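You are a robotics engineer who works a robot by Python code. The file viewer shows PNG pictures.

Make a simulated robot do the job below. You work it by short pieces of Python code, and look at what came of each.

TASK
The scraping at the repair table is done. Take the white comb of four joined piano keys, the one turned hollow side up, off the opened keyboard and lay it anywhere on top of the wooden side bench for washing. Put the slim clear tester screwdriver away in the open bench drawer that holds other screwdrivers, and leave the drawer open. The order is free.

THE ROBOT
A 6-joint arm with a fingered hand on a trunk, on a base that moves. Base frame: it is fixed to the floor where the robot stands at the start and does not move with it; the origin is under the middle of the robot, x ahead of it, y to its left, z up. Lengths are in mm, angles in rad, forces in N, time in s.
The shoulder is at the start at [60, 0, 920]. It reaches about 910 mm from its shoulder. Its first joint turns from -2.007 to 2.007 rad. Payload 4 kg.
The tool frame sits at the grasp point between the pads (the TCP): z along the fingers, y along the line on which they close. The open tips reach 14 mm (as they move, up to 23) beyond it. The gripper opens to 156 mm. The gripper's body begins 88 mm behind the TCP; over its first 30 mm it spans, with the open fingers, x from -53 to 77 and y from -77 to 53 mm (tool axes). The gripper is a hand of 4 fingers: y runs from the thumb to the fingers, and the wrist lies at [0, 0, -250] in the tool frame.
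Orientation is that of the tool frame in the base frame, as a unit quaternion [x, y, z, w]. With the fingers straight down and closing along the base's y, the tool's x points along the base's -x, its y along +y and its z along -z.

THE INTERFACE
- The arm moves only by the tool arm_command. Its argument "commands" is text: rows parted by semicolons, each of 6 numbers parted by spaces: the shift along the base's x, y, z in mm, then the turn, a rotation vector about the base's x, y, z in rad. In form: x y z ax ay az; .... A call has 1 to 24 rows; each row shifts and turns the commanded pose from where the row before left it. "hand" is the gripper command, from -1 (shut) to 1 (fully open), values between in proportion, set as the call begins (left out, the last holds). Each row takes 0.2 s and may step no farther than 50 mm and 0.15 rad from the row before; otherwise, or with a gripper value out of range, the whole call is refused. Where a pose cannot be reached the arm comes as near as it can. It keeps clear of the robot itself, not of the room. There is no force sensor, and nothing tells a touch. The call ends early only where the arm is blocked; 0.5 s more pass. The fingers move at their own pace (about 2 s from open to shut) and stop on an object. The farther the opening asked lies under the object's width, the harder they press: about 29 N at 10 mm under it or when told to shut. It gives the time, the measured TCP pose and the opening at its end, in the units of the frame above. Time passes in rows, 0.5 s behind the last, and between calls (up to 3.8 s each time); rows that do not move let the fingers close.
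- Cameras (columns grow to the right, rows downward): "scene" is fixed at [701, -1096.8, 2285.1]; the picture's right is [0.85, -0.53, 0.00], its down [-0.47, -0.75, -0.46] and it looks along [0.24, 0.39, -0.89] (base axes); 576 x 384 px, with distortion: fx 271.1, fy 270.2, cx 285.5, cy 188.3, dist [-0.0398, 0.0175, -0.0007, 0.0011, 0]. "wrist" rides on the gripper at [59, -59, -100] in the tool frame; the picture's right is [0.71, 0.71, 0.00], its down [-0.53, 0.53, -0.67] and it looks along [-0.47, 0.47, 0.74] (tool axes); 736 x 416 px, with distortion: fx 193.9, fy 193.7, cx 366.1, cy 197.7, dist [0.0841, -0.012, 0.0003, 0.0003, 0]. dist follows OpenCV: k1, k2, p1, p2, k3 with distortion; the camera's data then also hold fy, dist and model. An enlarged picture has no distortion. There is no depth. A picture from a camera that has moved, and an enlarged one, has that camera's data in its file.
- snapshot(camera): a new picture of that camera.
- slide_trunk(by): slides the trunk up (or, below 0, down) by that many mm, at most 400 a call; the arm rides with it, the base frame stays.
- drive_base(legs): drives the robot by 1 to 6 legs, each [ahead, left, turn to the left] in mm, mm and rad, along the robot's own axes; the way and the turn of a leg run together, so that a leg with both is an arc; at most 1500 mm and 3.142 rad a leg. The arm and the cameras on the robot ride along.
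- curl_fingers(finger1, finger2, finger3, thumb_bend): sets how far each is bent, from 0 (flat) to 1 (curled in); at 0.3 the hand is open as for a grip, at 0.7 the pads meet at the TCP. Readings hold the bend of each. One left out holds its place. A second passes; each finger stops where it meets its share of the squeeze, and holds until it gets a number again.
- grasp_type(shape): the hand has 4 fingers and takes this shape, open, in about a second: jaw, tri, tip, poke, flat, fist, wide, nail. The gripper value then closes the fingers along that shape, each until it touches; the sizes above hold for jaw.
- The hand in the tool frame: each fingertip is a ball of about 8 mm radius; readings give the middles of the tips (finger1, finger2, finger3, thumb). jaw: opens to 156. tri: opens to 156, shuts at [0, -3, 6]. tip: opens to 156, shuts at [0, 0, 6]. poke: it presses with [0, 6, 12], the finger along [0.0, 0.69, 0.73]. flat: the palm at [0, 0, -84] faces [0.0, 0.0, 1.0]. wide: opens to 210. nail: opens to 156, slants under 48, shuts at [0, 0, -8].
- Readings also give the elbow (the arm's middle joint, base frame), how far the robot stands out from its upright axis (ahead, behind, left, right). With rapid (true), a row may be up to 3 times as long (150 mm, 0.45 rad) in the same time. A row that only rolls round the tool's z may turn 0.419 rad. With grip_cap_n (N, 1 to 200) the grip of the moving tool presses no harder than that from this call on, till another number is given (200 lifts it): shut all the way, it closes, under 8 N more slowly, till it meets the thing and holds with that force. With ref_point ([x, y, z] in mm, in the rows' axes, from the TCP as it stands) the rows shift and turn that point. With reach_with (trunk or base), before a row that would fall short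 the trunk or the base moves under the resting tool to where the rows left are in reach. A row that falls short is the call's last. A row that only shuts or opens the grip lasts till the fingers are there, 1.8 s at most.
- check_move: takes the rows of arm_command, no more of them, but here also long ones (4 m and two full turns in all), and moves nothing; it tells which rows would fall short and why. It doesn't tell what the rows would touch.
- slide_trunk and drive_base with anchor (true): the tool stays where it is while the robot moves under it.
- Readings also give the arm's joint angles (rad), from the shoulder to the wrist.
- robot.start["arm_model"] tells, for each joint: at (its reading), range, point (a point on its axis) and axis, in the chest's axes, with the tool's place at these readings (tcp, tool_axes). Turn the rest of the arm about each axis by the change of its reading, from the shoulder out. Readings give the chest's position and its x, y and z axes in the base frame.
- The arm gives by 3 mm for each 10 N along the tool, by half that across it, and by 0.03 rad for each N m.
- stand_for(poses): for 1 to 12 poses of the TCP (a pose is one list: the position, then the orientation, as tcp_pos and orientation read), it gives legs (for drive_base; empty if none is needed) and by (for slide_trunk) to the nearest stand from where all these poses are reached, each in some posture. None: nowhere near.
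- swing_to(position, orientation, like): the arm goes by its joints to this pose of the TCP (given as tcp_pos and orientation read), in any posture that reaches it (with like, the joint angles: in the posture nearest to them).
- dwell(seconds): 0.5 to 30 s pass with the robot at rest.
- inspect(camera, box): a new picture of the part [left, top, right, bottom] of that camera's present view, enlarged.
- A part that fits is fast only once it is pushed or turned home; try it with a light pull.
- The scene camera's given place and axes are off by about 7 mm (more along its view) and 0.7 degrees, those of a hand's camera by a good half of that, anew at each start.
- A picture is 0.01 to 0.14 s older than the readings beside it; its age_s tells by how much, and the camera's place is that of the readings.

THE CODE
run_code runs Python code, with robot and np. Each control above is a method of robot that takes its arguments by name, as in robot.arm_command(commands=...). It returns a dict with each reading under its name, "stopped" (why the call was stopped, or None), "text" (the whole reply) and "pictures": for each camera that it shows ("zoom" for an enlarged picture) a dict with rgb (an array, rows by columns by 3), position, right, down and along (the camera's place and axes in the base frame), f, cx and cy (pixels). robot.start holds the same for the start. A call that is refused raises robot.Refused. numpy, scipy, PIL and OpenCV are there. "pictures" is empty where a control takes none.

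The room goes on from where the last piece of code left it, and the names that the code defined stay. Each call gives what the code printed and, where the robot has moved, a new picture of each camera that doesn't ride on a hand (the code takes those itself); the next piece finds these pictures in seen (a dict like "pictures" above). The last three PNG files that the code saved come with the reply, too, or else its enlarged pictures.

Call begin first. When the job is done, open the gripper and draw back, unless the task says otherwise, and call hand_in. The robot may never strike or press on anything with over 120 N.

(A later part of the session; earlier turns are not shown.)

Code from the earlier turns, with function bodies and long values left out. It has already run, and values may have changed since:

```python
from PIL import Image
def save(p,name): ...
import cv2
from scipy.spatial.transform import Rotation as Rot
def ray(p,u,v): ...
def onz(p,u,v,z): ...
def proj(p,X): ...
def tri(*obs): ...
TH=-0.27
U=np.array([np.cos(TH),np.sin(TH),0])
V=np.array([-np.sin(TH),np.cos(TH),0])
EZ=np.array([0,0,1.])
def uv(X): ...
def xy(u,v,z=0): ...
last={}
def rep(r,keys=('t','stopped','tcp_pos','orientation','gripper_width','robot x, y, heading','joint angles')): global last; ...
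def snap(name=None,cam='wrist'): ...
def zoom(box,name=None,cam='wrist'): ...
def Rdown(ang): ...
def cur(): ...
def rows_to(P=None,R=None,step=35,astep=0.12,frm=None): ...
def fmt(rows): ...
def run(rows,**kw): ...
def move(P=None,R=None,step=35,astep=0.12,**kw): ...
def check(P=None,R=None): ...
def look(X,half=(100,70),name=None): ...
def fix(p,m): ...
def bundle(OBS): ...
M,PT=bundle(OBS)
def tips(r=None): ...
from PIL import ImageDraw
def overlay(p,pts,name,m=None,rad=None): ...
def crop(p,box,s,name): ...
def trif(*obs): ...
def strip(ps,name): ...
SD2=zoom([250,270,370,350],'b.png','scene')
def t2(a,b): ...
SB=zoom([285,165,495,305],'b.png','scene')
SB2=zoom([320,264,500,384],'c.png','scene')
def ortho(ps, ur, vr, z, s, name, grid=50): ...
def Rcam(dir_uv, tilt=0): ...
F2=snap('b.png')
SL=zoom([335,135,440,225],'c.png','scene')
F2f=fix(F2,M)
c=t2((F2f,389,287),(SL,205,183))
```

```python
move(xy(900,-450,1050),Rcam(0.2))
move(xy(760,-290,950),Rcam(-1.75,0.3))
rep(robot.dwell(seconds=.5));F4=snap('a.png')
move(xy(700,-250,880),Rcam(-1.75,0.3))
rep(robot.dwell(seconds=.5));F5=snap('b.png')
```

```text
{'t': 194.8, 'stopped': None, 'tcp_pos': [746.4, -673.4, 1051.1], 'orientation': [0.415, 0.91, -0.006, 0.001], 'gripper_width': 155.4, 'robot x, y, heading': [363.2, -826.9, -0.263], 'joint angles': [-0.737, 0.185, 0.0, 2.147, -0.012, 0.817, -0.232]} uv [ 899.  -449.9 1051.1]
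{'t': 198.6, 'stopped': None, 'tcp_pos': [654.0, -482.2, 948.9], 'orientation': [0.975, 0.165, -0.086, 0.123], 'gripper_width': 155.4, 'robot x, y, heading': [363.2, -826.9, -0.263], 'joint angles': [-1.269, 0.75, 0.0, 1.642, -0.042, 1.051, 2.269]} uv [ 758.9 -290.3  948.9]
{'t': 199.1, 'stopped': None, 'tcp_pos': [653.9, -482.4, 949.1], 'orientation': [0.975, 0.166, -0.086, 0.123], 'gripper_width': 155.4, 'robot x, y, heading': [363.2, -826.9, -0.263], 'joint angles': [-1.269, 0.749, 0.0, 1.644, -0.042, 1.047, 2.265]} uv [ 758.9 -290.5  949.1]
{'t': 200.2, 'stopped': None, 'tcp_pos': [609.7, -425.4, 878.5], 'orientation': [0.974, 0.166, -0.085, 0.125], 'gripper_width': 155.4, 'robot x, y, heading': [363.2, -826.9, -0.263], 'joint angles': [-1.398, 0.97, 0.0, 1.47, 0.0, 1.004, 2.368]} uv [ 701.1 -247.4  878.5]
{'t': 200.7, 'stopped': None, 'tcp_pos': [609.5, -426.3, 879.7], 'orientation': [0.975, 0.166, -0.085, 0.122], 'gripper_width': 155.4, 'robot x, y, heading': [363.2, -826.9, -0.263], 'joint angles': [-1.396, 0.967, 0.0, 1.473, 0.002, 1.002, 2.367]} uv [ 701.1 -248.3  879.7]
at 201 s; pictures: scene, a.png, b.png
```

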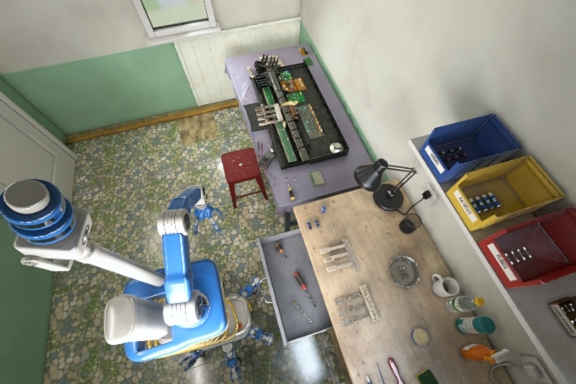

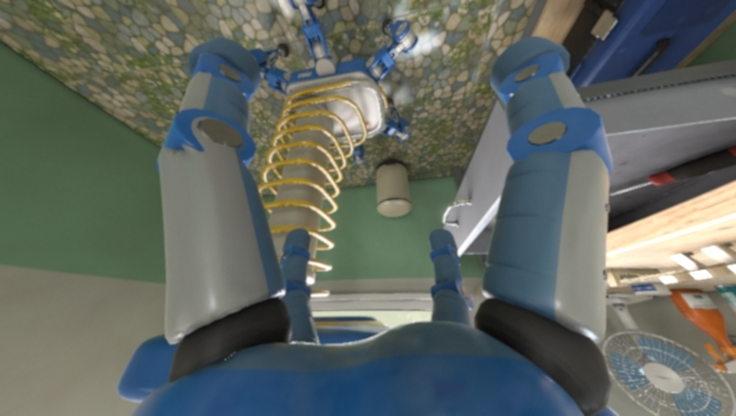

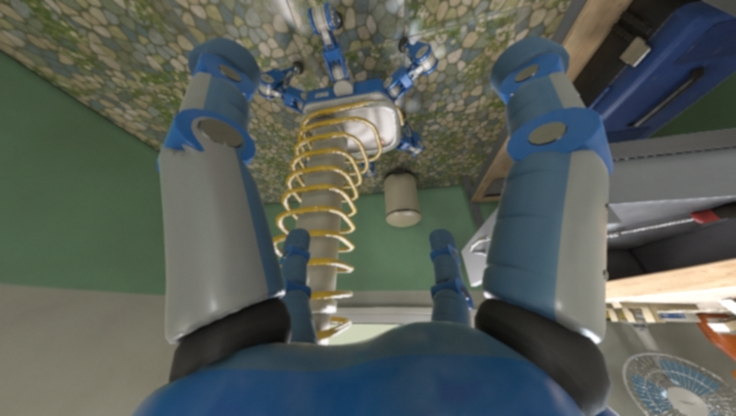

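```python
def onv(p,a,b,v):
    o,r=ray(fix(p,M),a,b);return uv(o+r*(v-o@V)/(r@V))
print('robot',uv(last['robot x, y, heading']),last['chest position'],last['stands out'],last['trunk travel left (down, up)'])
for a in [(381,148),(368,166),(361,180),(358,195),(356,211),(355,229),(354,247),(353,270),(352,295),(349,323)]: print('hoop',onv(F5,*a,-700),onv(F5,*a,-640))
print('plate',onv(F5,401,130,-700))
print('handle',onv(F4,443,220,-700),onv(F4,447,208,-600),uv(onz(SD2,55,60,800)),uv(onz(SD2,78,150,800)))
print('chest',onv(F4,385,330,-700))
for a in [(543,20),(590,15)]: print('under bench',uv(onz(fix(F5,M),*a,0)),uv(onz(fix(F5,M),*a,200)))
```

```text
robot [ 570.6 -700.1   -0.3] [359.1, -823.5, 1216.6] [324.0, 322.0, 589.0, 373.0] [-772.0, 218.0]
hoop [ 679.8 -700.   394.6] [ 683.9 -640.   454.6]
hoop [ 627.8 -700.   477.1] [ 637.4 -640.   528.2]
hoop [ 601.7 -700.   538.2] [ 614.1 -640.   582.7]
hoop [ 591.8 -700.   600.7] [ 605.3 -640.   638.5]
hoop [ 586.3 -700.   662. ] [ 600.4 -640.   693.2]
hoop [ 584.7 -700.   724.7] [ 599.  -640.   749.1]
hoop [ 583.3 -700.   781.1] [ 597.7 -640.   799.4]
hoop [ 582.6 -700.   845. ] [ 597.1 -640.   856.4]
hoop [ 582.1 -700.   905.6] [ 596.7 -640.   910.5]
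hoop [ 577.1 -700.   964.3] [ 592.2 -640.   962.9]
plate [ 763.9 -700.   311.4]
handle [ 894.2 -700.   800.9] [ 885.  -600.   815.3] [ 901.1 -628.1  800. ] [ 902.9 -725.8  800. ]
chest [ 724.4 -700.  1044.3]
under bench [1296.7 -582.2    0. ] [1174.9 -489.8  200. ]
under bench [1448.2 -602.9    0. ] [1294.5 -506.2  200. ]
at 201 s; pictures: none, as the robot has not moved
```

```python
move(xy(780,-330,1080),Rcam(-1.2))
move(xy(990,-690,1100),Rcam(-0.8))
def drive_to(u,v,h=TH,axis=None):
    x,y,th=last['robot x, y, heading'];d=xy(u,v)[:2]-np.array([x,y])
    a=d@[np.cos(th),np.sin(th)];l=d@[-np.sin(th),np.cos(th)]
    r=rep(robot.drive_base(legs=[[float(a),float(l),0.0]]));print('base uv',uv(r['robot x, y, heading']),r['robot x, y, heading'][2]);return r
drive_to(400,-650)
drive_to(400,300)
drive_to(400,900)
```

```text
{'t': 202.6, 'stopped': None, 'tcp_pos': [662.5, -526.3, 1080.5], 'orientation': [0.904, 0.427, 0.001, 0.001], 'gripper_width': 155.4, 'robot x, y, heading': [363.2, -826.8, -0.263], 'joint angles': [-1.171, 0.201, 0.0, 2.021, -0.003, 0.92, 1.597]} uv [ 778.9 -330.5 1080.5]
{'t': 205.7, 'stopped': None, 'tcp_pos': [773.0, -928.0, 1097.6], 'orientation': [0.8, 0.6, -0.003, -0.002], 'gripper_width': 155.4, 'robot x, y, heading': [363.2, -826.9, -0.263], 'joint angles': [-0.017, 0.082, 0.0, 2.112, -0.002, 0.953, 0.04]} uv [ 992.5 -688.2 1097.6]
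{'t': 209.1, 'stopped': None, 'tcp_pos': [622.1, -833.3, 1097.0], 'orientation': [0.8, 0.601, -0.003, -0.001], 'gripper_width': 155.4, 'robot x, y, heading': [210.4, -731.3, -0.262], 'joint angles': [-0.017, 0.08, 0.0, 2.114, -0.002, 0.953, 0.042]} uv [ 821.8 -637.2 1097. ]
base uv [ 397.8 -648.7   -0.3] -0.262
{'t': 221.7, 'stopped': None, 'tcp_pos': [883.9, 79.4, 1098.0], 'orientation': [0.805, 0.593, -0.002, -0.002], 'gripper_width': 155.4, 'robot x, y, heading': [474.2, 188.0, -0.278], 'joint angles': [-0.017, 0.08, 0.0, 2.114, -0.002, 0.951, 0.042]} uv [ 830.7  312.3 1098. ]
base uv [406.9 307.7  -0.3] -0.278
{'t': 229.4, 'stopped': None, 'tcp_pos': [1033.7, 654.1, 1097.5], 'orientation': [0.802, 0.598, -0.003, -0.002], 'gripper_width': 155.4, 'robot x, y, heading': [623.7, 761.9, -0.272], 'joint angles': [-0.019, 0.082, 0.0, 2.114, -0.003, 0.951, 0.044]} uv [ 821.8  906.1 1097.5]
base uv [397.9 900.7  -0.3] -0.272
at 229 s; pictures: scene
```

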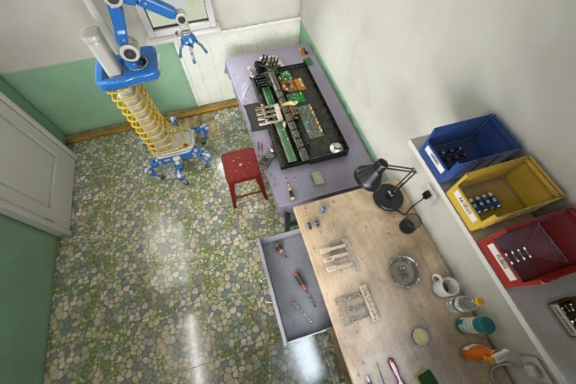

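```python
drive_to(720,885)
rep(robot.slide_trunk(by=-100))
check(xy(1200,530,980),Rcam(0))
move(xy(1200,530,980),Rcam(0));rep(robot.dwell(seconds=.5))
CC=xy(1256,520,810)
C1=look(CC,(130,85),'a.png');save(C1['W'],'w.png')
CS=zoom([248,95,296,127],'b.png','scene')
```

```text
{'t': 234.0, 'stopped': None, 'tcp_pos': [1342.2, 555.9, 1098.0], 'orientation': [0.801, 0.599, -0.002, -0.002], 'gripper_width': 155.4, 'robot x, y, heading': [930.9, 663.8, -0.264], 'joint angles': [-0.019, 0.082, 0.0, 2.115, -0.002, 0.951, 0.042]} uv [1145.3  893.8 1098. ]
base uv [720.1 888.1  -0.3] -0.264
{'t': 235.8, 'stopped': None, 'tcp_pos': [1342.4, 555.7, 998.4], 'orientation': [0.801, 0.599, -0.002, -0.002], 'gripper_width': 155.4, 'robot x, y, heading': [930.5, 663.9, -0.264], 'joint angles': [-0.017, 0.084, 0.0, 2.119, -0.002, 0.944, 0.042]} uv [1145.5  893.6  998.4]
every row is in reach
fingertips at the last pose, as now bent (base frame): [[1255.0, 266.0, 973.0], [1373.0, 234.0, 973.0], [1339.0, 116.0, 973.0], [1222.0, 149.0, 973.0]]
{'t': 239.3, 'stopped': None, 'tcp_pos': [1299.4, 190.8, 978.6], 'orientation': [0.503, 0.864, 0.002, 0.0], 'gripper_width': 155.4, 'robot x, y, heading': [930.5, 663.9, -0.264], 'joint angles': [0.709, 0.658, 0.0, 1.342, 0.003, 1.141, -1.491]} uv [1201.4  530.5  978.6]
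{'t': 239.8, 'stopped': None, 'tcp_pos': [1299.0, 192.2, 980.2], 'orientation': [0.503, 0.864, 0.002, 0.001], 'gripper_width': 155.4, 'robot x, y, heading': [930.5, 663.9, -0.264], 'joint angles': [0.707, 0.658, 0.0, 1.342, 0.003, 1.14, -1.489]} uv [1200.7  531.7  980.2]
at 240 s; pictures: scene, a.png, w.png, b.png
```

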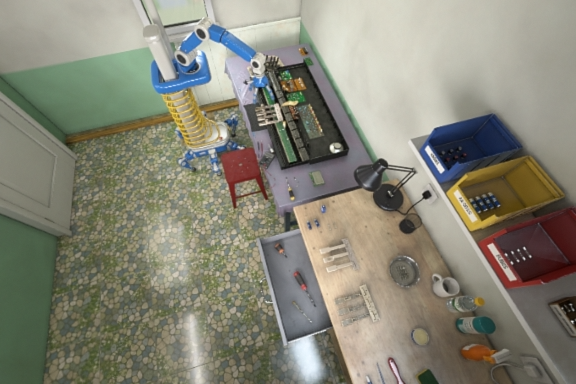

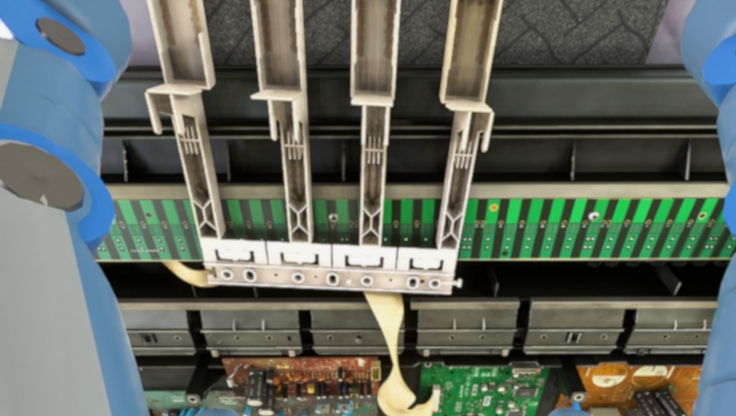

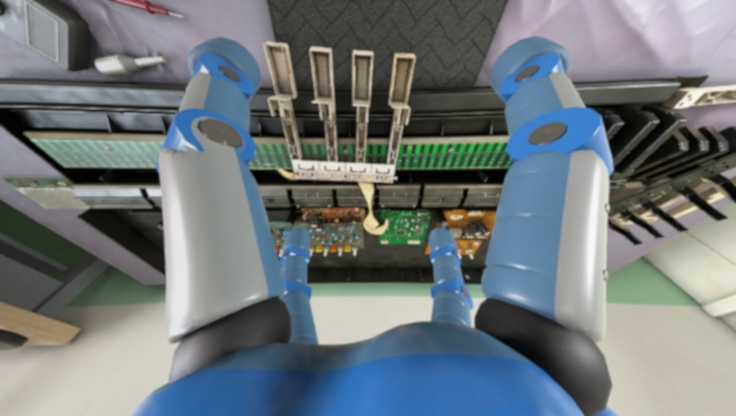

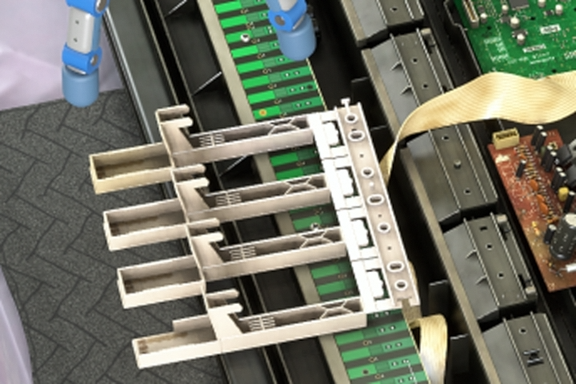

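```python
t2((fix(C1,M),436,284),(CS,352,118));t2((fix(C1,M),227,275),(CS,401,286));t2((fix(C1,M),494,207),(CS,263,112))
move(xy(1250,510,950),Rcam(0));rep(robot.dwell(seconds=.5))
C2=look(xy(1245,510,825),(150,90),'a.png')
move(xy(1245,640,940),Rcam(-np.pi/2));rep(robot.dwell(seconds=.5))
C3=look(xy(1245,530,825),(110,70),'b.png');save(C3['W'],'w.png')
```

```text
[1426.9  190.5  798.9] uv [1324.4  564.3  798.9] [2.3, 2.3]
[1379.1   53.5  803.2] uv [1314.8  419.4  803.2] [1.4, 1.4]
[1389.6  239.7  780.2] uv [1275.3  601.7  780.2] [1.1, 1.1]
{'t': 240.7, 'stopped': None, 'tcp_pos': [1338.2, 155.6, 949.7], 'orientation': [0.503, 0.864, -0.002, -0.002], 'gripper_width': 155.4, 'robot x, y, heading': [930.5, 664.0, -0.264], 'joint angles': [0.681, 0.888, 0.0, 1.038, -0.005, 1.215, -1.459]} uv [1248.2  506.9  949.7]
{'t': 241.2, 'stopped': None, 'tcp_pos': [1338.1, 155.3, 949.4], 'orientation': [0.503, 0.864, -0.002, -0.001], 'gripper_width': 155.4, 'robot x, y, heading': [930.5, 663.9, -0.264], 'joint angles': [0.681, 0.885, 0.0, 1.044, -0.005, 1.211, -1.459]} uv [1248.2  506.6  949.4]
{'t': 244.6, 'stopped': None, 'tcp_pos': [1371.0, 286.2, 938.0], 'orientation': [0.968, 0.253, -0.001, 0.002], 'gripper_width': 155.4, 'robot x, y, heading': [930.5, 663.9, -0.264], 'joint angles': [0.485, 0.637, 0.0, 1.504, -0.005, 0.998, 0.311]} uv [1245.   641.5  938. ]
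{'t': 245.1, 'stopped': None, 'tcp_pos': [1371.0, 286.2, 938.0], 'orientation': [0.967, 0.253, -0.001, 0.002], 'gripper_width': 155.4, 'robot x, y, heading': [930.5, 663.9, -0.264], 'joint angles': [0.485, 0.637, 0.0, 1.504, -0.005, 0.998, 0.309]} uv [1245.   641.5  938. ]
at 245 s; pictures: scene, a.png, b.png, w.png
```

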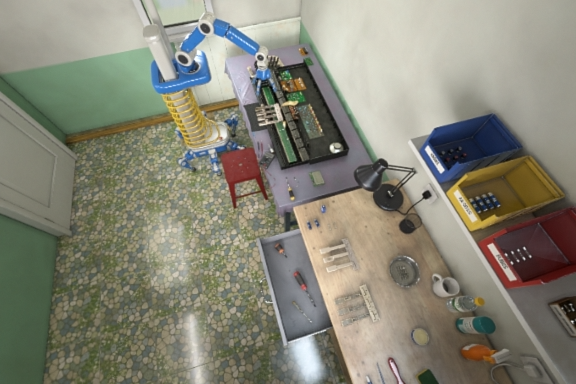

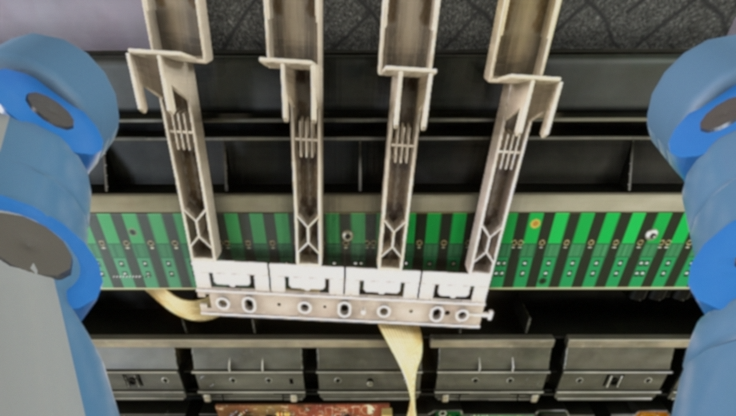

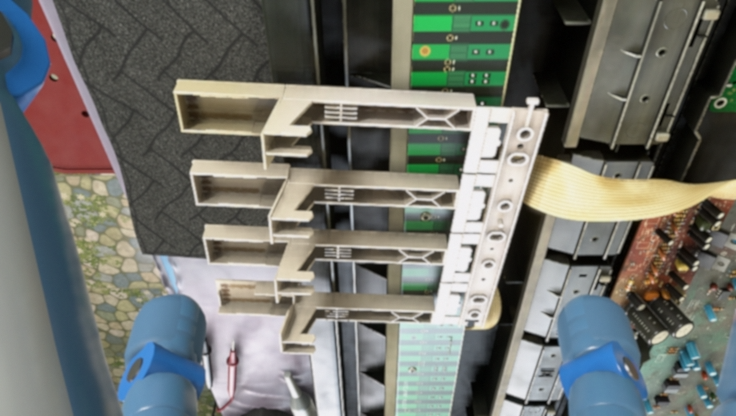

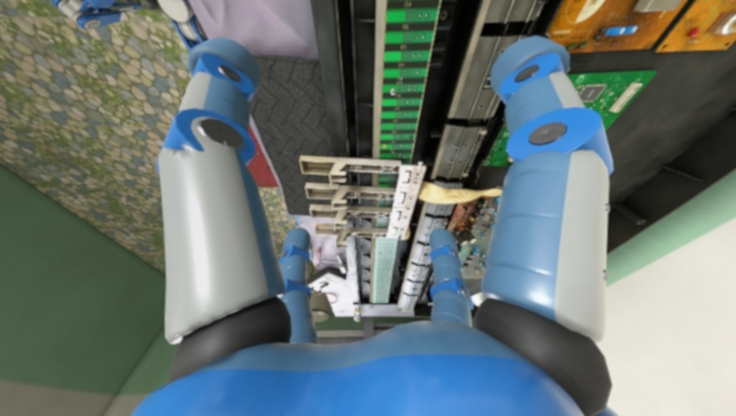

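```python
F={'h1':[(436,284),(462,316),(526,134)],'h4':[(227,275),(222,303),(475,315)],'dot':[(494,207),(535,223),(425,51)],'screw':[(333,217),(346,236),(426,216)],
'r1':[(464,154),(510,152),(339,113)],'r2':[(374,150),(402,145),(339,194)],'r3':[(294,146),(306,140),(338,254)],'r4':[(192,139),(181,131),(337,315)],
'x1':[(452,218),(490,235),(437,117)],'x2':[(372,214),(393,232),(427,198)],'x3':[(299,211),(308,226),(421,256)],'x4':[(208,205),(199,219),(414,316)]}
CP={}
for n,o in F.items():
    print(n,end=' ');CP[n]=trif(*[(p,)+a for p,a in zip((C1,C2,C3),o)])
move(xy(1245,590,890),Rcam(-np.pi/2));rep(robot.dwell(seconds=.5))
C4=look(xy(1245,510,805),(100,60),'a.png')
move(xy(1250,497,890),Rcam(0));rep(robot.dwell(seconds=.5))
C5=look(xy(1250,497,805),(110,75),'b.png');save(C5['W'],'w.png')
```

```text
h1 [1419.7  191.1  812.2] uv [1317.3  562.8  812.2] [0.8, 0.7, 0.1]
h4 [1375.4   57.9  811.9] uv [1310.2  422.6  811.9] [0.3, 0.4, 0.3]
dot [1381.6  237.6  796.7] uv [1268.2  597.5  796.7] [0.7, 0.5, 0.2]
screw [1361.4  136.5  796.7] uv [1275.6  494.7  796.7] [0.6, 0.6, 0.1]
r1 [1337.4  223.9  809.4] uv [1229.2  572.5  809.4] [0.7, 0.8, 0.2]
r2 [1321.9  175.6  808.6] uv [1227.1  521.8  808.6] [0.5, 0.2, 0.2]
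r3 [1307.8  133.4  809.8] uv [1224.9  477.4  809.8] [0.7, 0.2, 0.5]
r4 [1289.7   80.   810. ] uv [1221.6  421.1  810. ] [1.5, 0.4, 1.3]
x1 [1378.3  210.3  806.7] uv [1272.2  570.3  806.7] [1.9, 1.4, 3.2]
x2 [1363.2  161.6  806.1] uv [1270.7  519.4  806.1] [2.8, 0.9, 3.6]
x3 [1349.8  118.3  805.2] uv [1269.3  474.   805.2] [2.7, 2.1, 4.8]
x4 [1332.3   63.9  804.1] uv [1267.   416.9  804.1] [3.8, 2.7, 6.4]
{'t': 246.2, 'stopped': None, 'tcp_pos': [1357.2, 236.3, 888.8], 'orientation': [0.966, 0.257, -0.001, -0.001], 'gripper_width': 155.4, 'robot x, y, heading': [930.5, 663.9, -0.264], 'joint angles': [0.571, 0.792, 0.0, 1.393, -0.002, 0.958, 0.215]} uv [1245.   589.7  888.8]
{'t': 246.7, 'stopped': None, 'tcp_pos': [1357.2, 235.9, 888.5], 'orientation': [0.966, 0.257, -0.001, -0.001], 'gripper_width': 155.4, 'robot x, y, heading': [930.5, 663.9, -0.264], 'joint angles': [0.571, 0.792, 0.0, 1.395, -0.002, 0.958, 0.215]} uv [1245.1  589.4  888.5]
{'t': 250.7, 'stopped': None, 'tcp_pos': [1337.6, 144.7, 893.6], 'orientation': [0.506, 0.863, 0.001, -0.003], 'gripper_width': 155.4, 'robot x, y, heading': [930.5, 663.9, -0.264], 'joint angles': [0.695, 0.998, 0.0, 1.007, -0.002, 1.143, -1.47]} uv [1250.5  496.2  893.6]
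{'t': 251.2, 'stopped': None, 'tcp_pos': [1337.5, 144.8, 893.3], 'orientation': [0.505, 0.863, 0.001, -0.003], 'gripper_width': 155.4, 'robot x, y, heading': [930.5, 663.9, -0.264], 'joint angles': [0.695, 0.998, 0.0, 1.007, -0.002, 1.145, -1.47]} uv [1250.4  496.3  893.3]
at 251 s; pictures: scene, a.png, b.png, w.png
```

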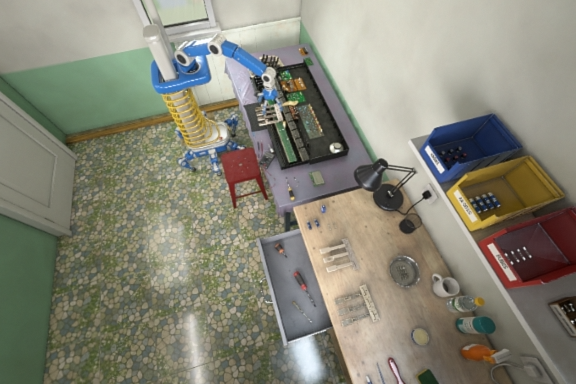

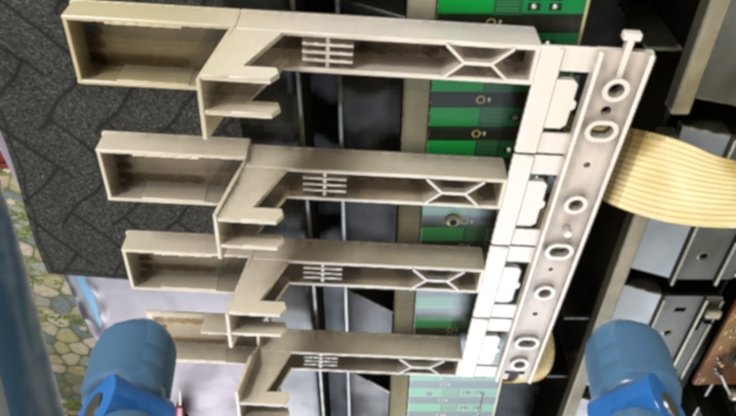

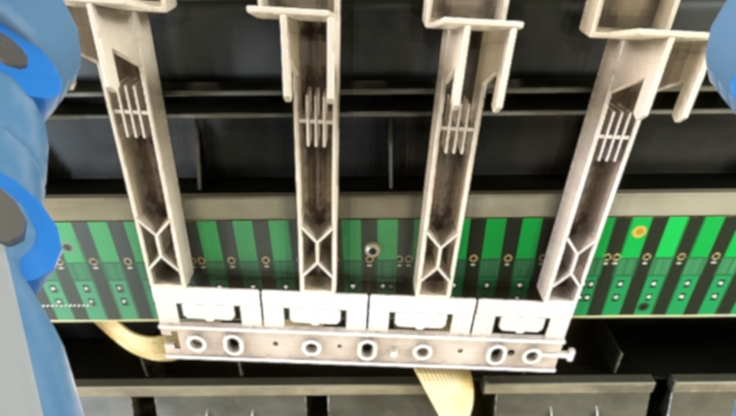

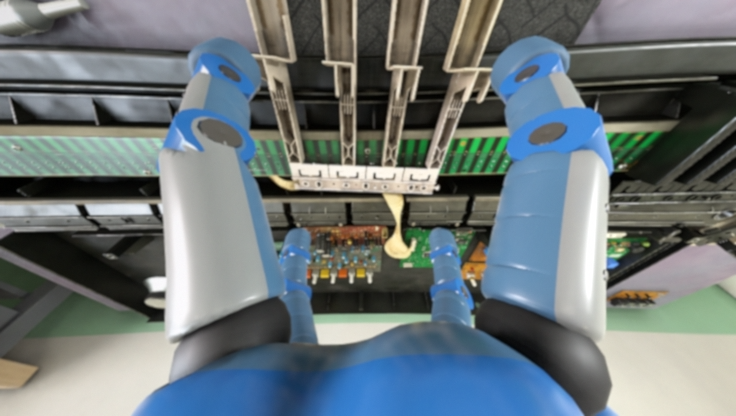

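```python
print('K1 tail end top outer');trif((C4,540,44),(C5,573,300))
print('K1 tail end bottom outer');print(uv(onz(fix(C4,M),537,27,797)),uv(onz(fix(C4,M),540,44,810)))
print('K2 tail end top +v');trif((C4,505,181),(C5,450,295))
print('K2 hook tip -v');trif((C4,279,246),(C5,456,107))
print('K2 hook tip +v');trif((C4,281,215),(C5,497,109))
print('K3 hook tip -v');trif((C4,284,331),(C5,287,99))
print('K1 hook tip -v');trif((C4,277,110),(C5,641,115))
print('K2 plate corner +v');trif((C4,216,209),(C5,523,23))
print('K1 head corner');trif((C4,63,16),(C1['W'],416,55))
print('K2 ribs');trif((C4,324,185),(C5,458,128))
print('K3 ribs');trif((C4,323,273),(C5,316,122))
ortho([fix(C1['W'],M),fix(C2,M),fix(C5,M)],(1120,1350),(380,610),810,4,'a.png',grid=20)
```

```text
K1 tail end top outer
[1398.2  209.7  807.6] uv [1291.6  575.   807.6] [0.1, 0.1]
K1 tail end bottom outer
[1292.6  575.2  797. ] [1290.8  576.3  810. ]
K2 tail end top +v
[1381.2  162.8  810.3] uv [1287.8  525.3  810.3] [0.4, 0.4]
K2 hook tip -v
[1306.8  174.8  834.7] uv [1212.9  517.   834.7] [0.1, 0.1]
K2 hook tip +v
[1311.1  185.6  832.5] uv [1214.1  528.5  832.5] [0.0, 0.0]
K3 hook tip -v
[1293.1  131.9  833.7] uv [1211.1  472.   833.7] [0.1, 0.1]
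K1 hook tip -v
[1323.2  223.   833. ] uv [1215.8  567.9  833. ] [0.2, 0.2]
K2 plate corner +v
[1292.8  193.9  833.4] uv [1194.3  531.7  833.4] [0.1, 0.1]
K1 head corner
[1265.9  254.1  807. ] uv [1152.2  582.5  807. ] [0.9, 0.9]
K2 ribs
[1320.9  176.1  809.6] uv [1226.   522.   809.6] [0.1, 0.1]
K3 ribs
[1307.1  133.5  809.3] uv [1224.2  477.3  809.3] [0.1, 0.1]
at 251 s; pictures: a.png
```

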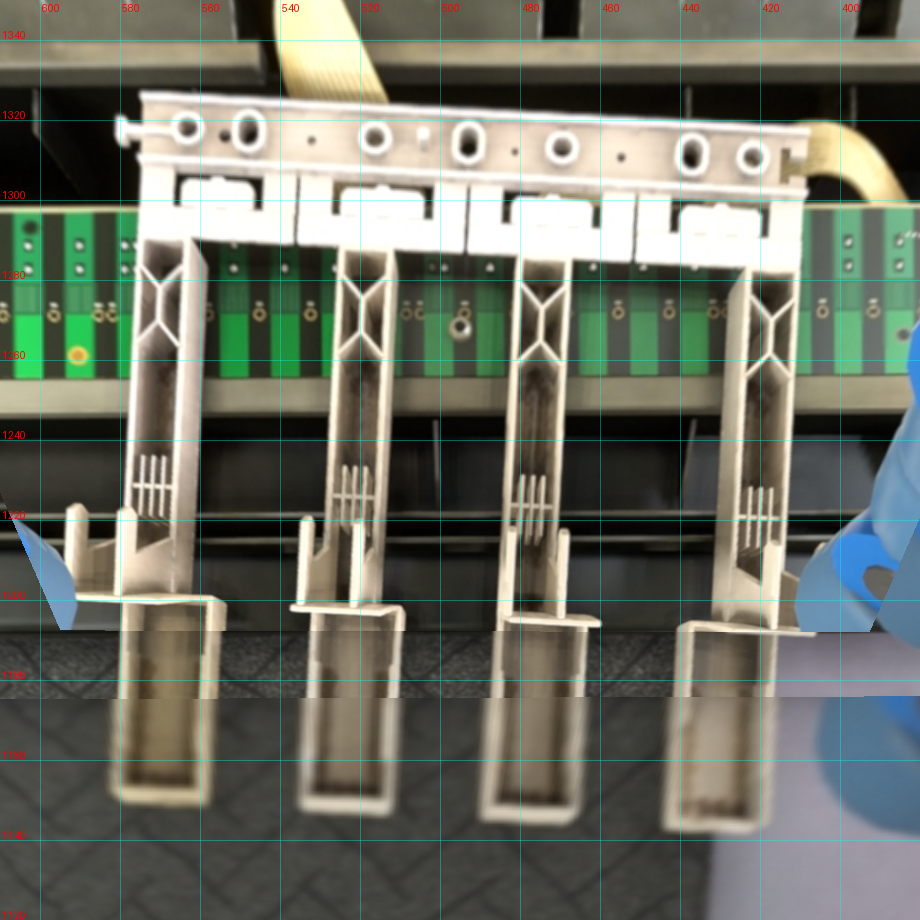

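```python
GC=xy(1253,475.4,812);RC=Rcam(-0.053)
move(GC+[0,0,70],RC,hand=-1+2*36/156);r=rep(robot.dwell(seconds=2));print(r['fingertips'])
move(GC+[0,0,40],RC,step=10);r=rep(robot.dwell(seconds=.5));print([uv(t) for t in tips()])
C6=look(GC+[0,0,20],(110,85));save(C6['W'],'w.png')
overlay(C6,list(tips())+[CP['r3'],CP['r2'],CP['screw'],GC-[0,0,2]],'a.png',rad=[8]*4+[0]*4)
_=zoom([245,85,299,127],'b.png','scene')
```

```text
{'t': 251.8, 'stopped': None, 'tcp_pos': [1335.1, 124.8, 881.1], 'orientation': [0.524, 0.852, 0.002, 0.001], 'gripper_width': 133.0, 'robot x, y, heading': [930.5, 664.0, -0.264], 'joint angles': [0.719, 1.082, 0.0, 0.888, 0.003, 1.171, -1.452]} uv [1253.4  476.4  881.1]
{'t': 254.0, 'stopped': None, 'tcp_pos': [1335.0, 124.6, 881.1], 'orientation': [0.524, 0.852, 0.001, 0.001], 'gripper_width': 34.9, 'robot x, y, heading': [930.5, 663.9, -0.264], 'joint angles': [0.719, 1.08, 0.0, 0.894, 0.003, 1.168, -1.452]} uv [1253.4  476.2  881.1]
[[22.6, -0.2, 5.5], [-0.4, 22.4, 6.3], [-23.9, -0.7, 6.0], [0.2, -24.7, 6.0]]
{'t': 255.0, 'stopped': None, 'tcp_pos': [1334.2, 122.4, 851.7], 'orientation': [0.528, 0.849, 0.0, 0.001], 'gripper_width': 35.7, 'robot x, y, heading': [930.5, 663.9, -0.264], 'joint angles': [0.719, 1.127, 0.0, 0.888, 0.003, 1.124, -1.443]} uv [1253.2  473.8  851.7]
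{'t': 255.5, 'stopped': None, 'tcp_pos': [1334.0, 122.5, 852.0], 'orientation': [0.528, 0.849, 0.0, 0.001], 'gripper_width': 35.7, 'robot x, y, heading': [930.5, 663.9, -0.264], 'joint angles': [0.719, 1.127, 0.0, 0.888, 0.003, 1.124, -1.443]} uv [1253.   473.9  852. ]
[array([1235.7,  492.9,  845.7]), array([1272.7,  491. ,  846.2]), array([1270.4,  454. ,  845.6]), array([1234.1,  456.3,  846.1])]
at 256 s; pictures: scene, w.png, a.png, b.png
```

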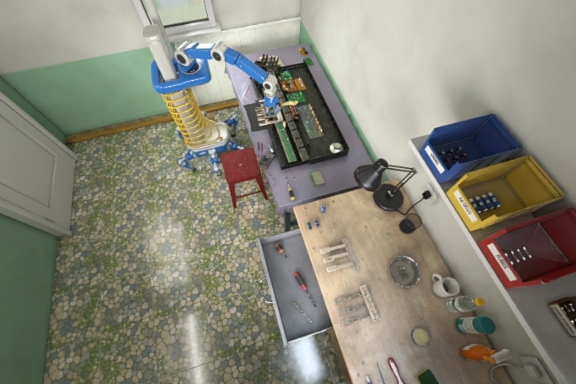

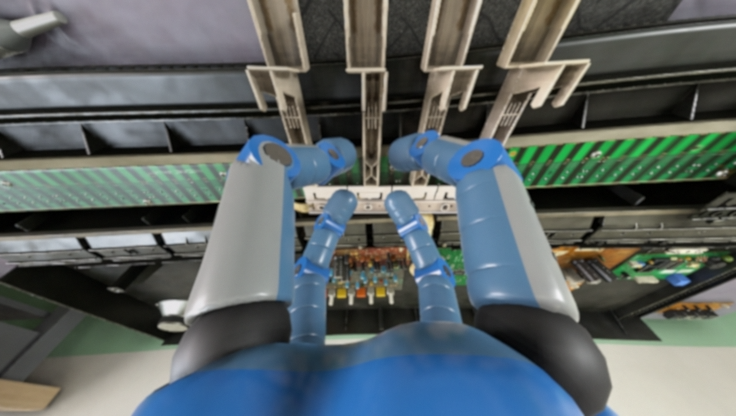

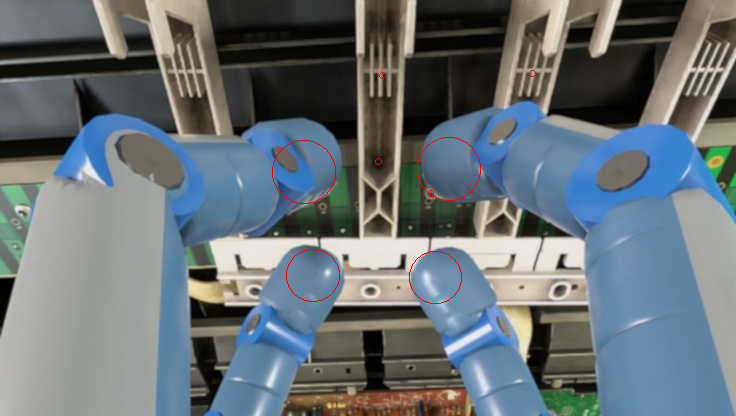

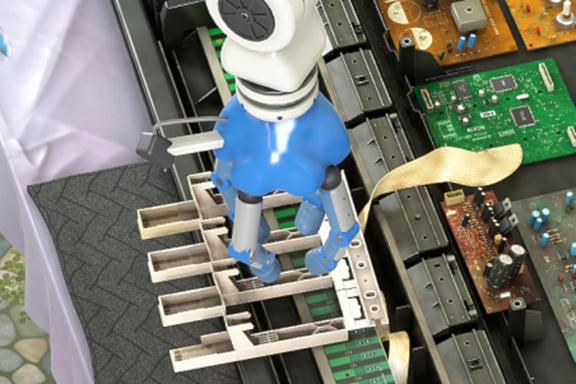

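```python
P0,R0=cur()
def tool_on_y(p,a,b,y):
    o,r=ray(fix(p,M),a,b);o=R0.inv().apply(o-P0);r=R0.inv().apply(r);return o+r*(y-o[1])/r[1]
for y in (-8,-10): print(tool_on_y(C6,503,131,y),tool_on_y(C6,622,171,y))
GC=xy(1254,475.6,812)
move(GC+[0,0,16],RC,step=6);r=rep(robot.dwell(seconds=.5));print([uv(t) for t in tips()])
C7=look(GC+[-5,0,10],(110,85))
overlay(C7,list(tips())+[CP['r3'],CP['r2'],CP['screw'],GC-[0,0,2]],'a.png',rad=[8]*4+[0]*4)
_=zoom([254,102,290,126],'b.png','scene')
```

```text
[43.3 -8.  -8.8] [ 56.   -8.  -39.4]
[ 43.7 -10.  -12.3] [ 55.9 -10.  -41.7]
{'t': 256.9, 'stopped': None, 'tcp_pos': [1337.0, 125.3, 827.1], 'orientation': [0.528, 0.849, 0.0, 0.001], 'gripper_width': 35.7, 'robot x, y, heading': [930.5, 663.9, -0.264], 'joint angles': [0.716, 1.171, 0.0, 0.88, 0.003, 1.091, -1.44]} uv [1255.1  477.4  827.1]
{'t': 257.4, 'stopped': None, 'tcp_pos': [1336.9, 125.4, 827.4], 'orientation': [0.528, 0.849, 0.0, 0.001], 'gripper_width': 35.7, 'robot x, y, heading': [930.5, 663.9, -0.264], 'joint angles': [0.716, 1.169, 0.0, 0.88, 0.003, 1.089, -1.44]} uv [1255.   477.5  827.4]
[array([1237.7,  496.4,  821.1]), array([1274.7,  494.6,  821.6]), array([1272.4,  457.5,  821. ]), array([1236.2,  459.8,  821.5])]
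at 257 s; pictures: scene, a.png, b.png
```

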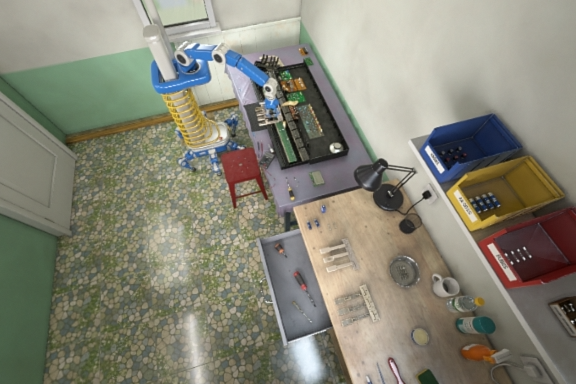

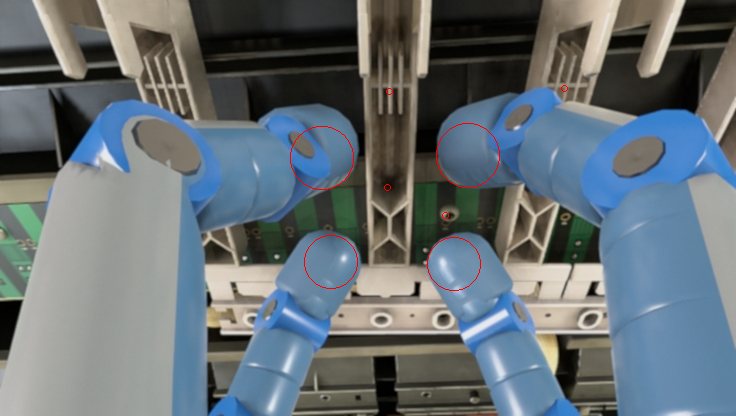

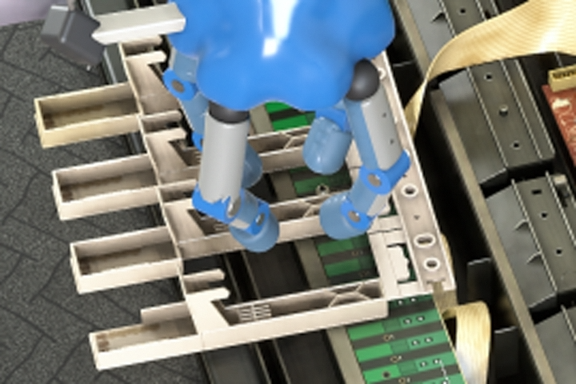

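```python
def nudge(du=0,dv=0,dz=0,n=1,**kw):
    d=xy(du,dv,dz)/n
    r=run([np.r_[d,0,0,0]]*n+[np.zeros(6)],**kw);print('  tips',[uv(t) for t in tips()],'mid',uv(tips().mean(0)));return r
nudge(-0.7,-1.2,-3,hand=-1+2*32/156);rep(robot.dwell(seconds=1))
nudge(0,0,-5,n=2)
C7=look(GC+[-5,0,0],(110,85))
overlay(C7,list(tips())+[CP['r3'],CP['r2'],CP['screw'],GC-[0,0,2]],'a.png',rad=[8]*4+[0]*4)
```

```text
{'t': 258.3, 'stopped': None, 'tcp_pos': [1336.3, 125.1, 826.1], 'orientation': [0.528, 0.849, 0.001, 0.002], 'gripper_width': 30.5, 'robot x, y, heading': [930.5, 663.9, -0.264], 'joint angles': [0.717, 1.178, 0.0, 0.874, 0.003, 1.087, -1.442]} uv [1254.5  477.   826.1]
  tips [array([1241.3,  492.4,  821.2]), array([1269.2,  490.5,  821.9]), array([1268. ,  461.9,  821.1]), array([1238.2,  462.4,  821.4])] mid [1254.2  476.8  821.4]
{'t': 259.3, 'stopped': None, 'tcp_pos': [1336.3, 125.2, 826.1], 'orientation': [0.528, 0.849, 0.001, 0.002], 'gripper_width': 32.1, 'robot x, y, heading': [930.5, 663.9, -0.264], 'joint angles': [0.717, 1.176, 0.0, 0.874, 0.003, 1.087, -1.442]} uv [1254.5  477.1  826.1]
{'t': 260.1, 'stopped': None, 'tcp_pos': [1335.6, 125.4, 820.1], 'orientation': [0.528, 0.849, 0.001, 0.001], 'gripper_width': 32.1, 'robot x, y, heading': [930.5, 663.9, -0.264], 'joint angles': [0.717, 1.187, 0.0, 0.873, 0.003, 1.082, -1.442]} uv [1253.8  477.1  820.1]
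  tips [array([1238.4,  495.1,  814.1]), array([1271.7,  493.5,  815.1]), array([1269.7,  459.6,  813.8]), array([1236.6,  461. ,  813.8])] mid [1254.1  477.3  814.2]
at 260 s; pictures: scene, a.png
```

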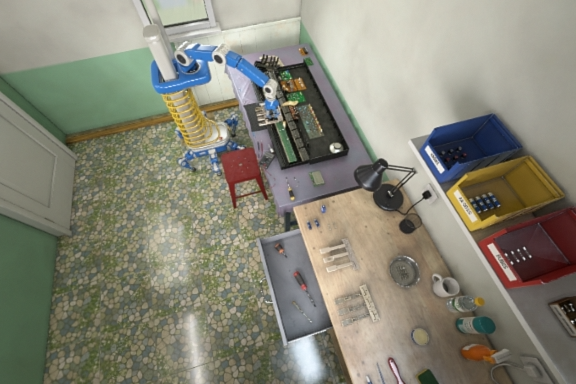

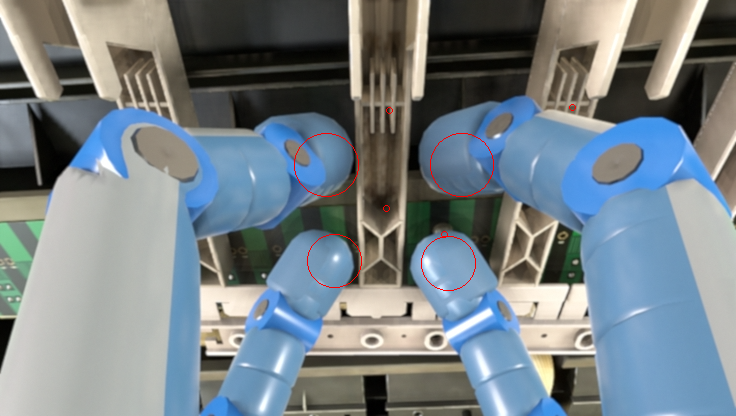

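```python
HC=[270,90,480,250]
J0=zoom(HC,'a.png')
nudge(0,-0.8,-7,n=3);r=rep(robot.dwell(seconds=.5));print([uv(t) for t in tips()])
J1=zoom(HC)
overlay(J1,list(tips())+[CP['r3'],CP['r2'],CP['screw'],CP['r4'],CP['r1']],'b.png',rad=[8]*4+[0]*5)
_=zoom([254,102,290,126],'c.png','scene')
```

```text
{'t': 261.0, 'stopped': None, 'tcp_pos': [1335.9, 122.9, 813.6], 'orientation': [0.528, 0.849, 0.001, 0.002], 'gripper_width': 32.1, 'robot x, y, heading': [930.5, 663.9, -0.264], 'joint angles': [0.717, 1.21, 0.0, 0.848, 0.003, 1.082, -1.442]} uv [1254.7  474.8  813.6]
  tips [array([1239.3,  492.8,  807.5]), array([1272.7,  491.2,  808.6]), array([1270.7,  457.2,  807.4]), array([1237.6,  458.7,  807.3])] mid [1255.1  475.   807.7]
{'t': 261.5, 'stopped': None, 'tcp_pos': [1335.8, 122.9, 813.6], 'orientation': [0.528, 0.849, 0.001, 0.002], 'gripper_width': 32.1, 'robot x, y, heading': [930.5, 663.9, -0.264], 'joint angles': [0.717, 1.21, 0.0, 0.85, 0.003, 1.08, -1.442]} uv [1254.6  474.7  813.6]
[array([1239.3,  492.8,  807.5]), array([1272.6,  491.1,  808.6]), array([1270.6,  457.2,  807.4]), array([1237.5,  458.7,  807.3])]
at 261 s; pictures: scene, a.png, b.png, c.png
```

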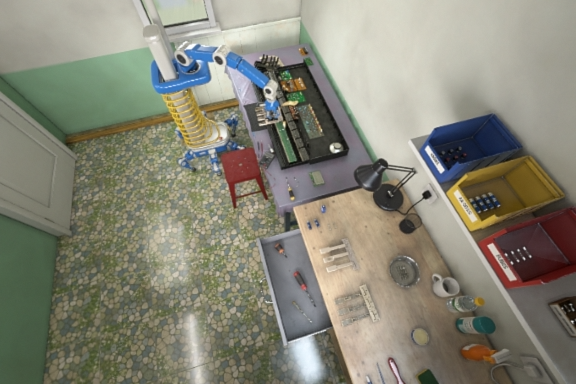

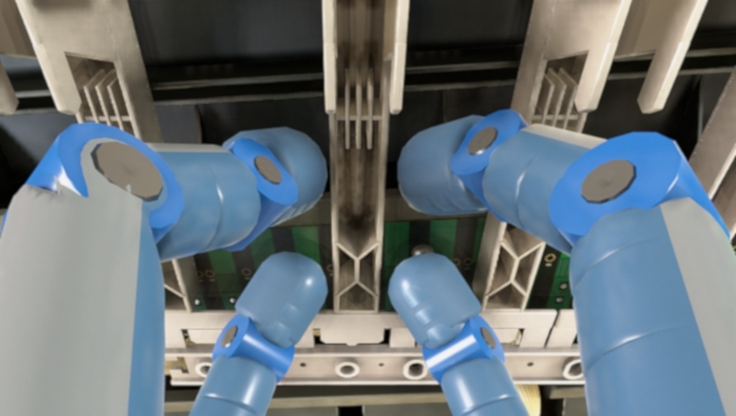

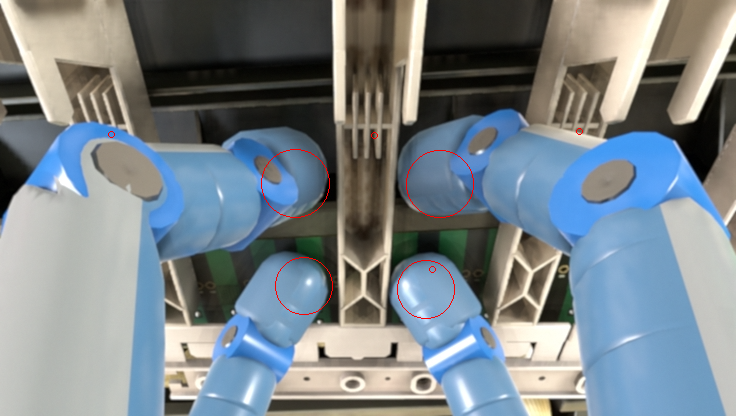

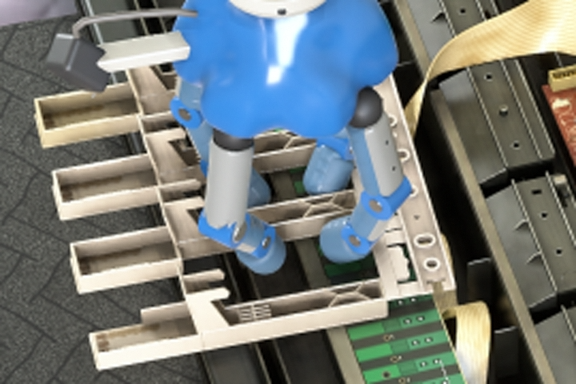

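```python
nudge(0,0,-1.6)
r=run([np.zeros(6)]*5,hand=-1,grip_cap_n=20);r=rep(robot.dwell(seconds=1.5));print(r['fingertips'],[uv(t) for t in tips()])
J2=zoom(HC,'a.png')
nudge(0,0,12,n=4);print(last['fingertips'])
J3=zoom(HC,'b.png')
_=zoom([248,95,296,127],'c.png','scene')
```

```text
{'t': 261.9, 'stopped': None, 'tcp_pos': [1336.3, 123.1, 812.6], 'orientation': [0.528, 0.849, 0.0, 0.001], 'gripper_width': 32.1, 'robot x, y, heading': [930.5, 663.9, -0.264], 'joint angles': [0.717, 1.211, 0.0, 0.85, 0.003, 1.08, -1.442]} uv [1255.1  475.1  812.6]
  tips [array([1239.7,  493.1,  806.6]), array([1273. ,  491.5,  807.5]), array([1271. ,  457.5,  806.3]), array([1237.9,  459. ,  806.4])] mid [1255.4  475.3  806.7]
{'t': 264.1, 'stopped': None, 'tcp_pos': [1336.4, 123.1, 812.4], 'orientation': [0.528, 0.849, 0.001, 0.002], 'gripper_width': 20.4, 'robot x, y, heading': [930.5, 663.9, -0.264], 'joint angles': [0.717, 1.211, 0.0, 0.848, 0.003, 1.08, -1.443]} uv [1255.1  475.1  812.4]
{'t': 265.6, 'stopped': None, 'tcp_pos': [1336.3, 123.2, 812.4], 'orientation': [0.528, 0.849, 0.001, 0.001], 'gripper_width': 20.4, 'robot x, y, heading': [930.5, 663.9, -0.264], 'joint angles': [0.719, 1.211, 0.0, 0.848, 0.003, 1.08, -1.443]} uv [1255.   475.2  812.4]
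[[11.2, 3.3, 4.5], [2.9, 13.3, 3.6], [-10.9, -5.4, 3.0], [-0.2, -13.1, 2.5]] [array([1250. ,  485.7,  807.9]), array([1263. ,  486.2,  808.8]), array([1258.3,  463.4,  809.4]), array([1245.4,  466.3,  809.9])]
{'t': 267.1, 'stopped': None, 'tcp_pos': [1335.8, 121.9, 824.3], 'orientation': [0.528, 0.849, 0.001, 0.002], 'gripper_width': 20.4, 'robot x, y, heading': [930.5, 663.9, -0.264], 'joint angles': [0.719, 1.187, 0.0, 0.86, 0.002, 1.093, -1.443]} uv [1254.9  473.8  824.3]
  tips [array([1249.9,  484.3,  819.8]), array([1263.2,  483.4,  820.2]), array([1258.1,  462.1,  821.3]), array([1245.3,  464.9,  821.8])] mid [1254.1  473.7  820.8]
[[11.2, 3.3, 4.5], [1.7, 12.6, 4.1], [-10.9, -5.4, 3.0], [-0.2, -13.1, 2.5]]
at 267 s; pictures: scene, a.png, b.png, c.png
```

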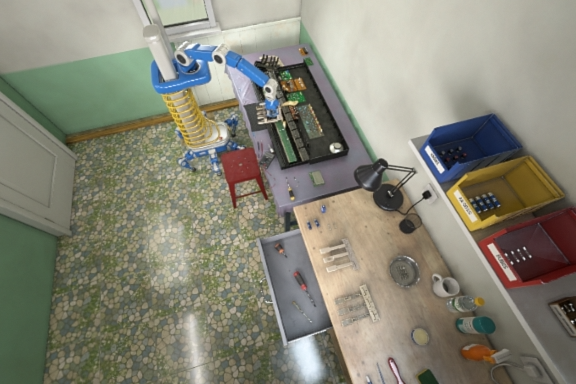

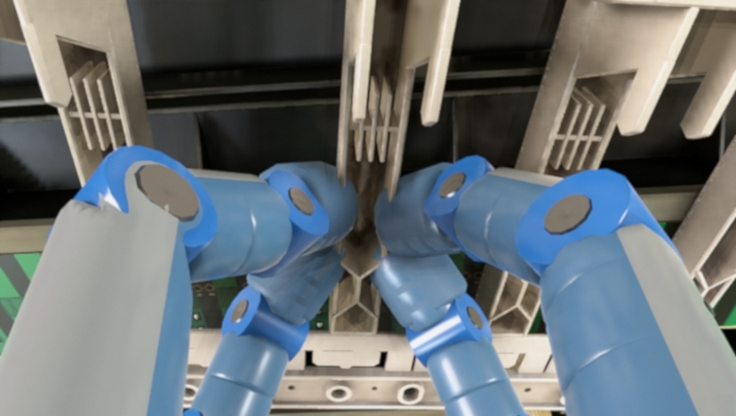

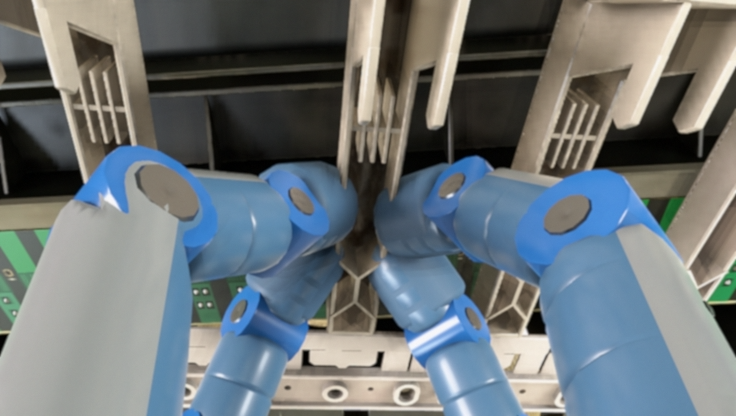

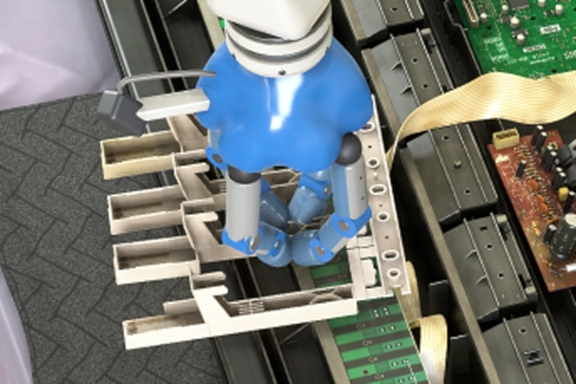

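```python
nudge(0,0,15,n=5);print(last['fingertips'])
J4=zoom(HC,'a.png');JW=snap('w.png')
_=zoom([248,93,296,125],'c.png','scene')
```

```text
{'t': 268.9, 'stopped': None, 'tcp_pos': [1334.8, 124.0, 838.7], 'orientation': [0.528, 0.849, 0.0, 0.001], 'gripper_width': 20.5, 'robot x, y, heading': [930.5, 663.9, -0.264], 'joint angles': [0.719, 1.152, 0.0, 0.881, 0.002, 1.107, -1.443]} uv [1253.4  475.5  838.7]
  tips [array([1248.4,  486.1,  834.2]), array([1261.6,  485.2,  834.6]), array([1256.6,  463.8,  835.7]), array([1243.7,  466.7,  836.2])] mid [1252.6  475.4  835.2]
[[11.2, 3.3, 4.5], [1.7, 12.6, 4.1], [-10.9, -5.4, 3.0], [-0.2, -13.1, 2.5]]
at 269 s; pictures: scene, a.png, w.png, c.png
```

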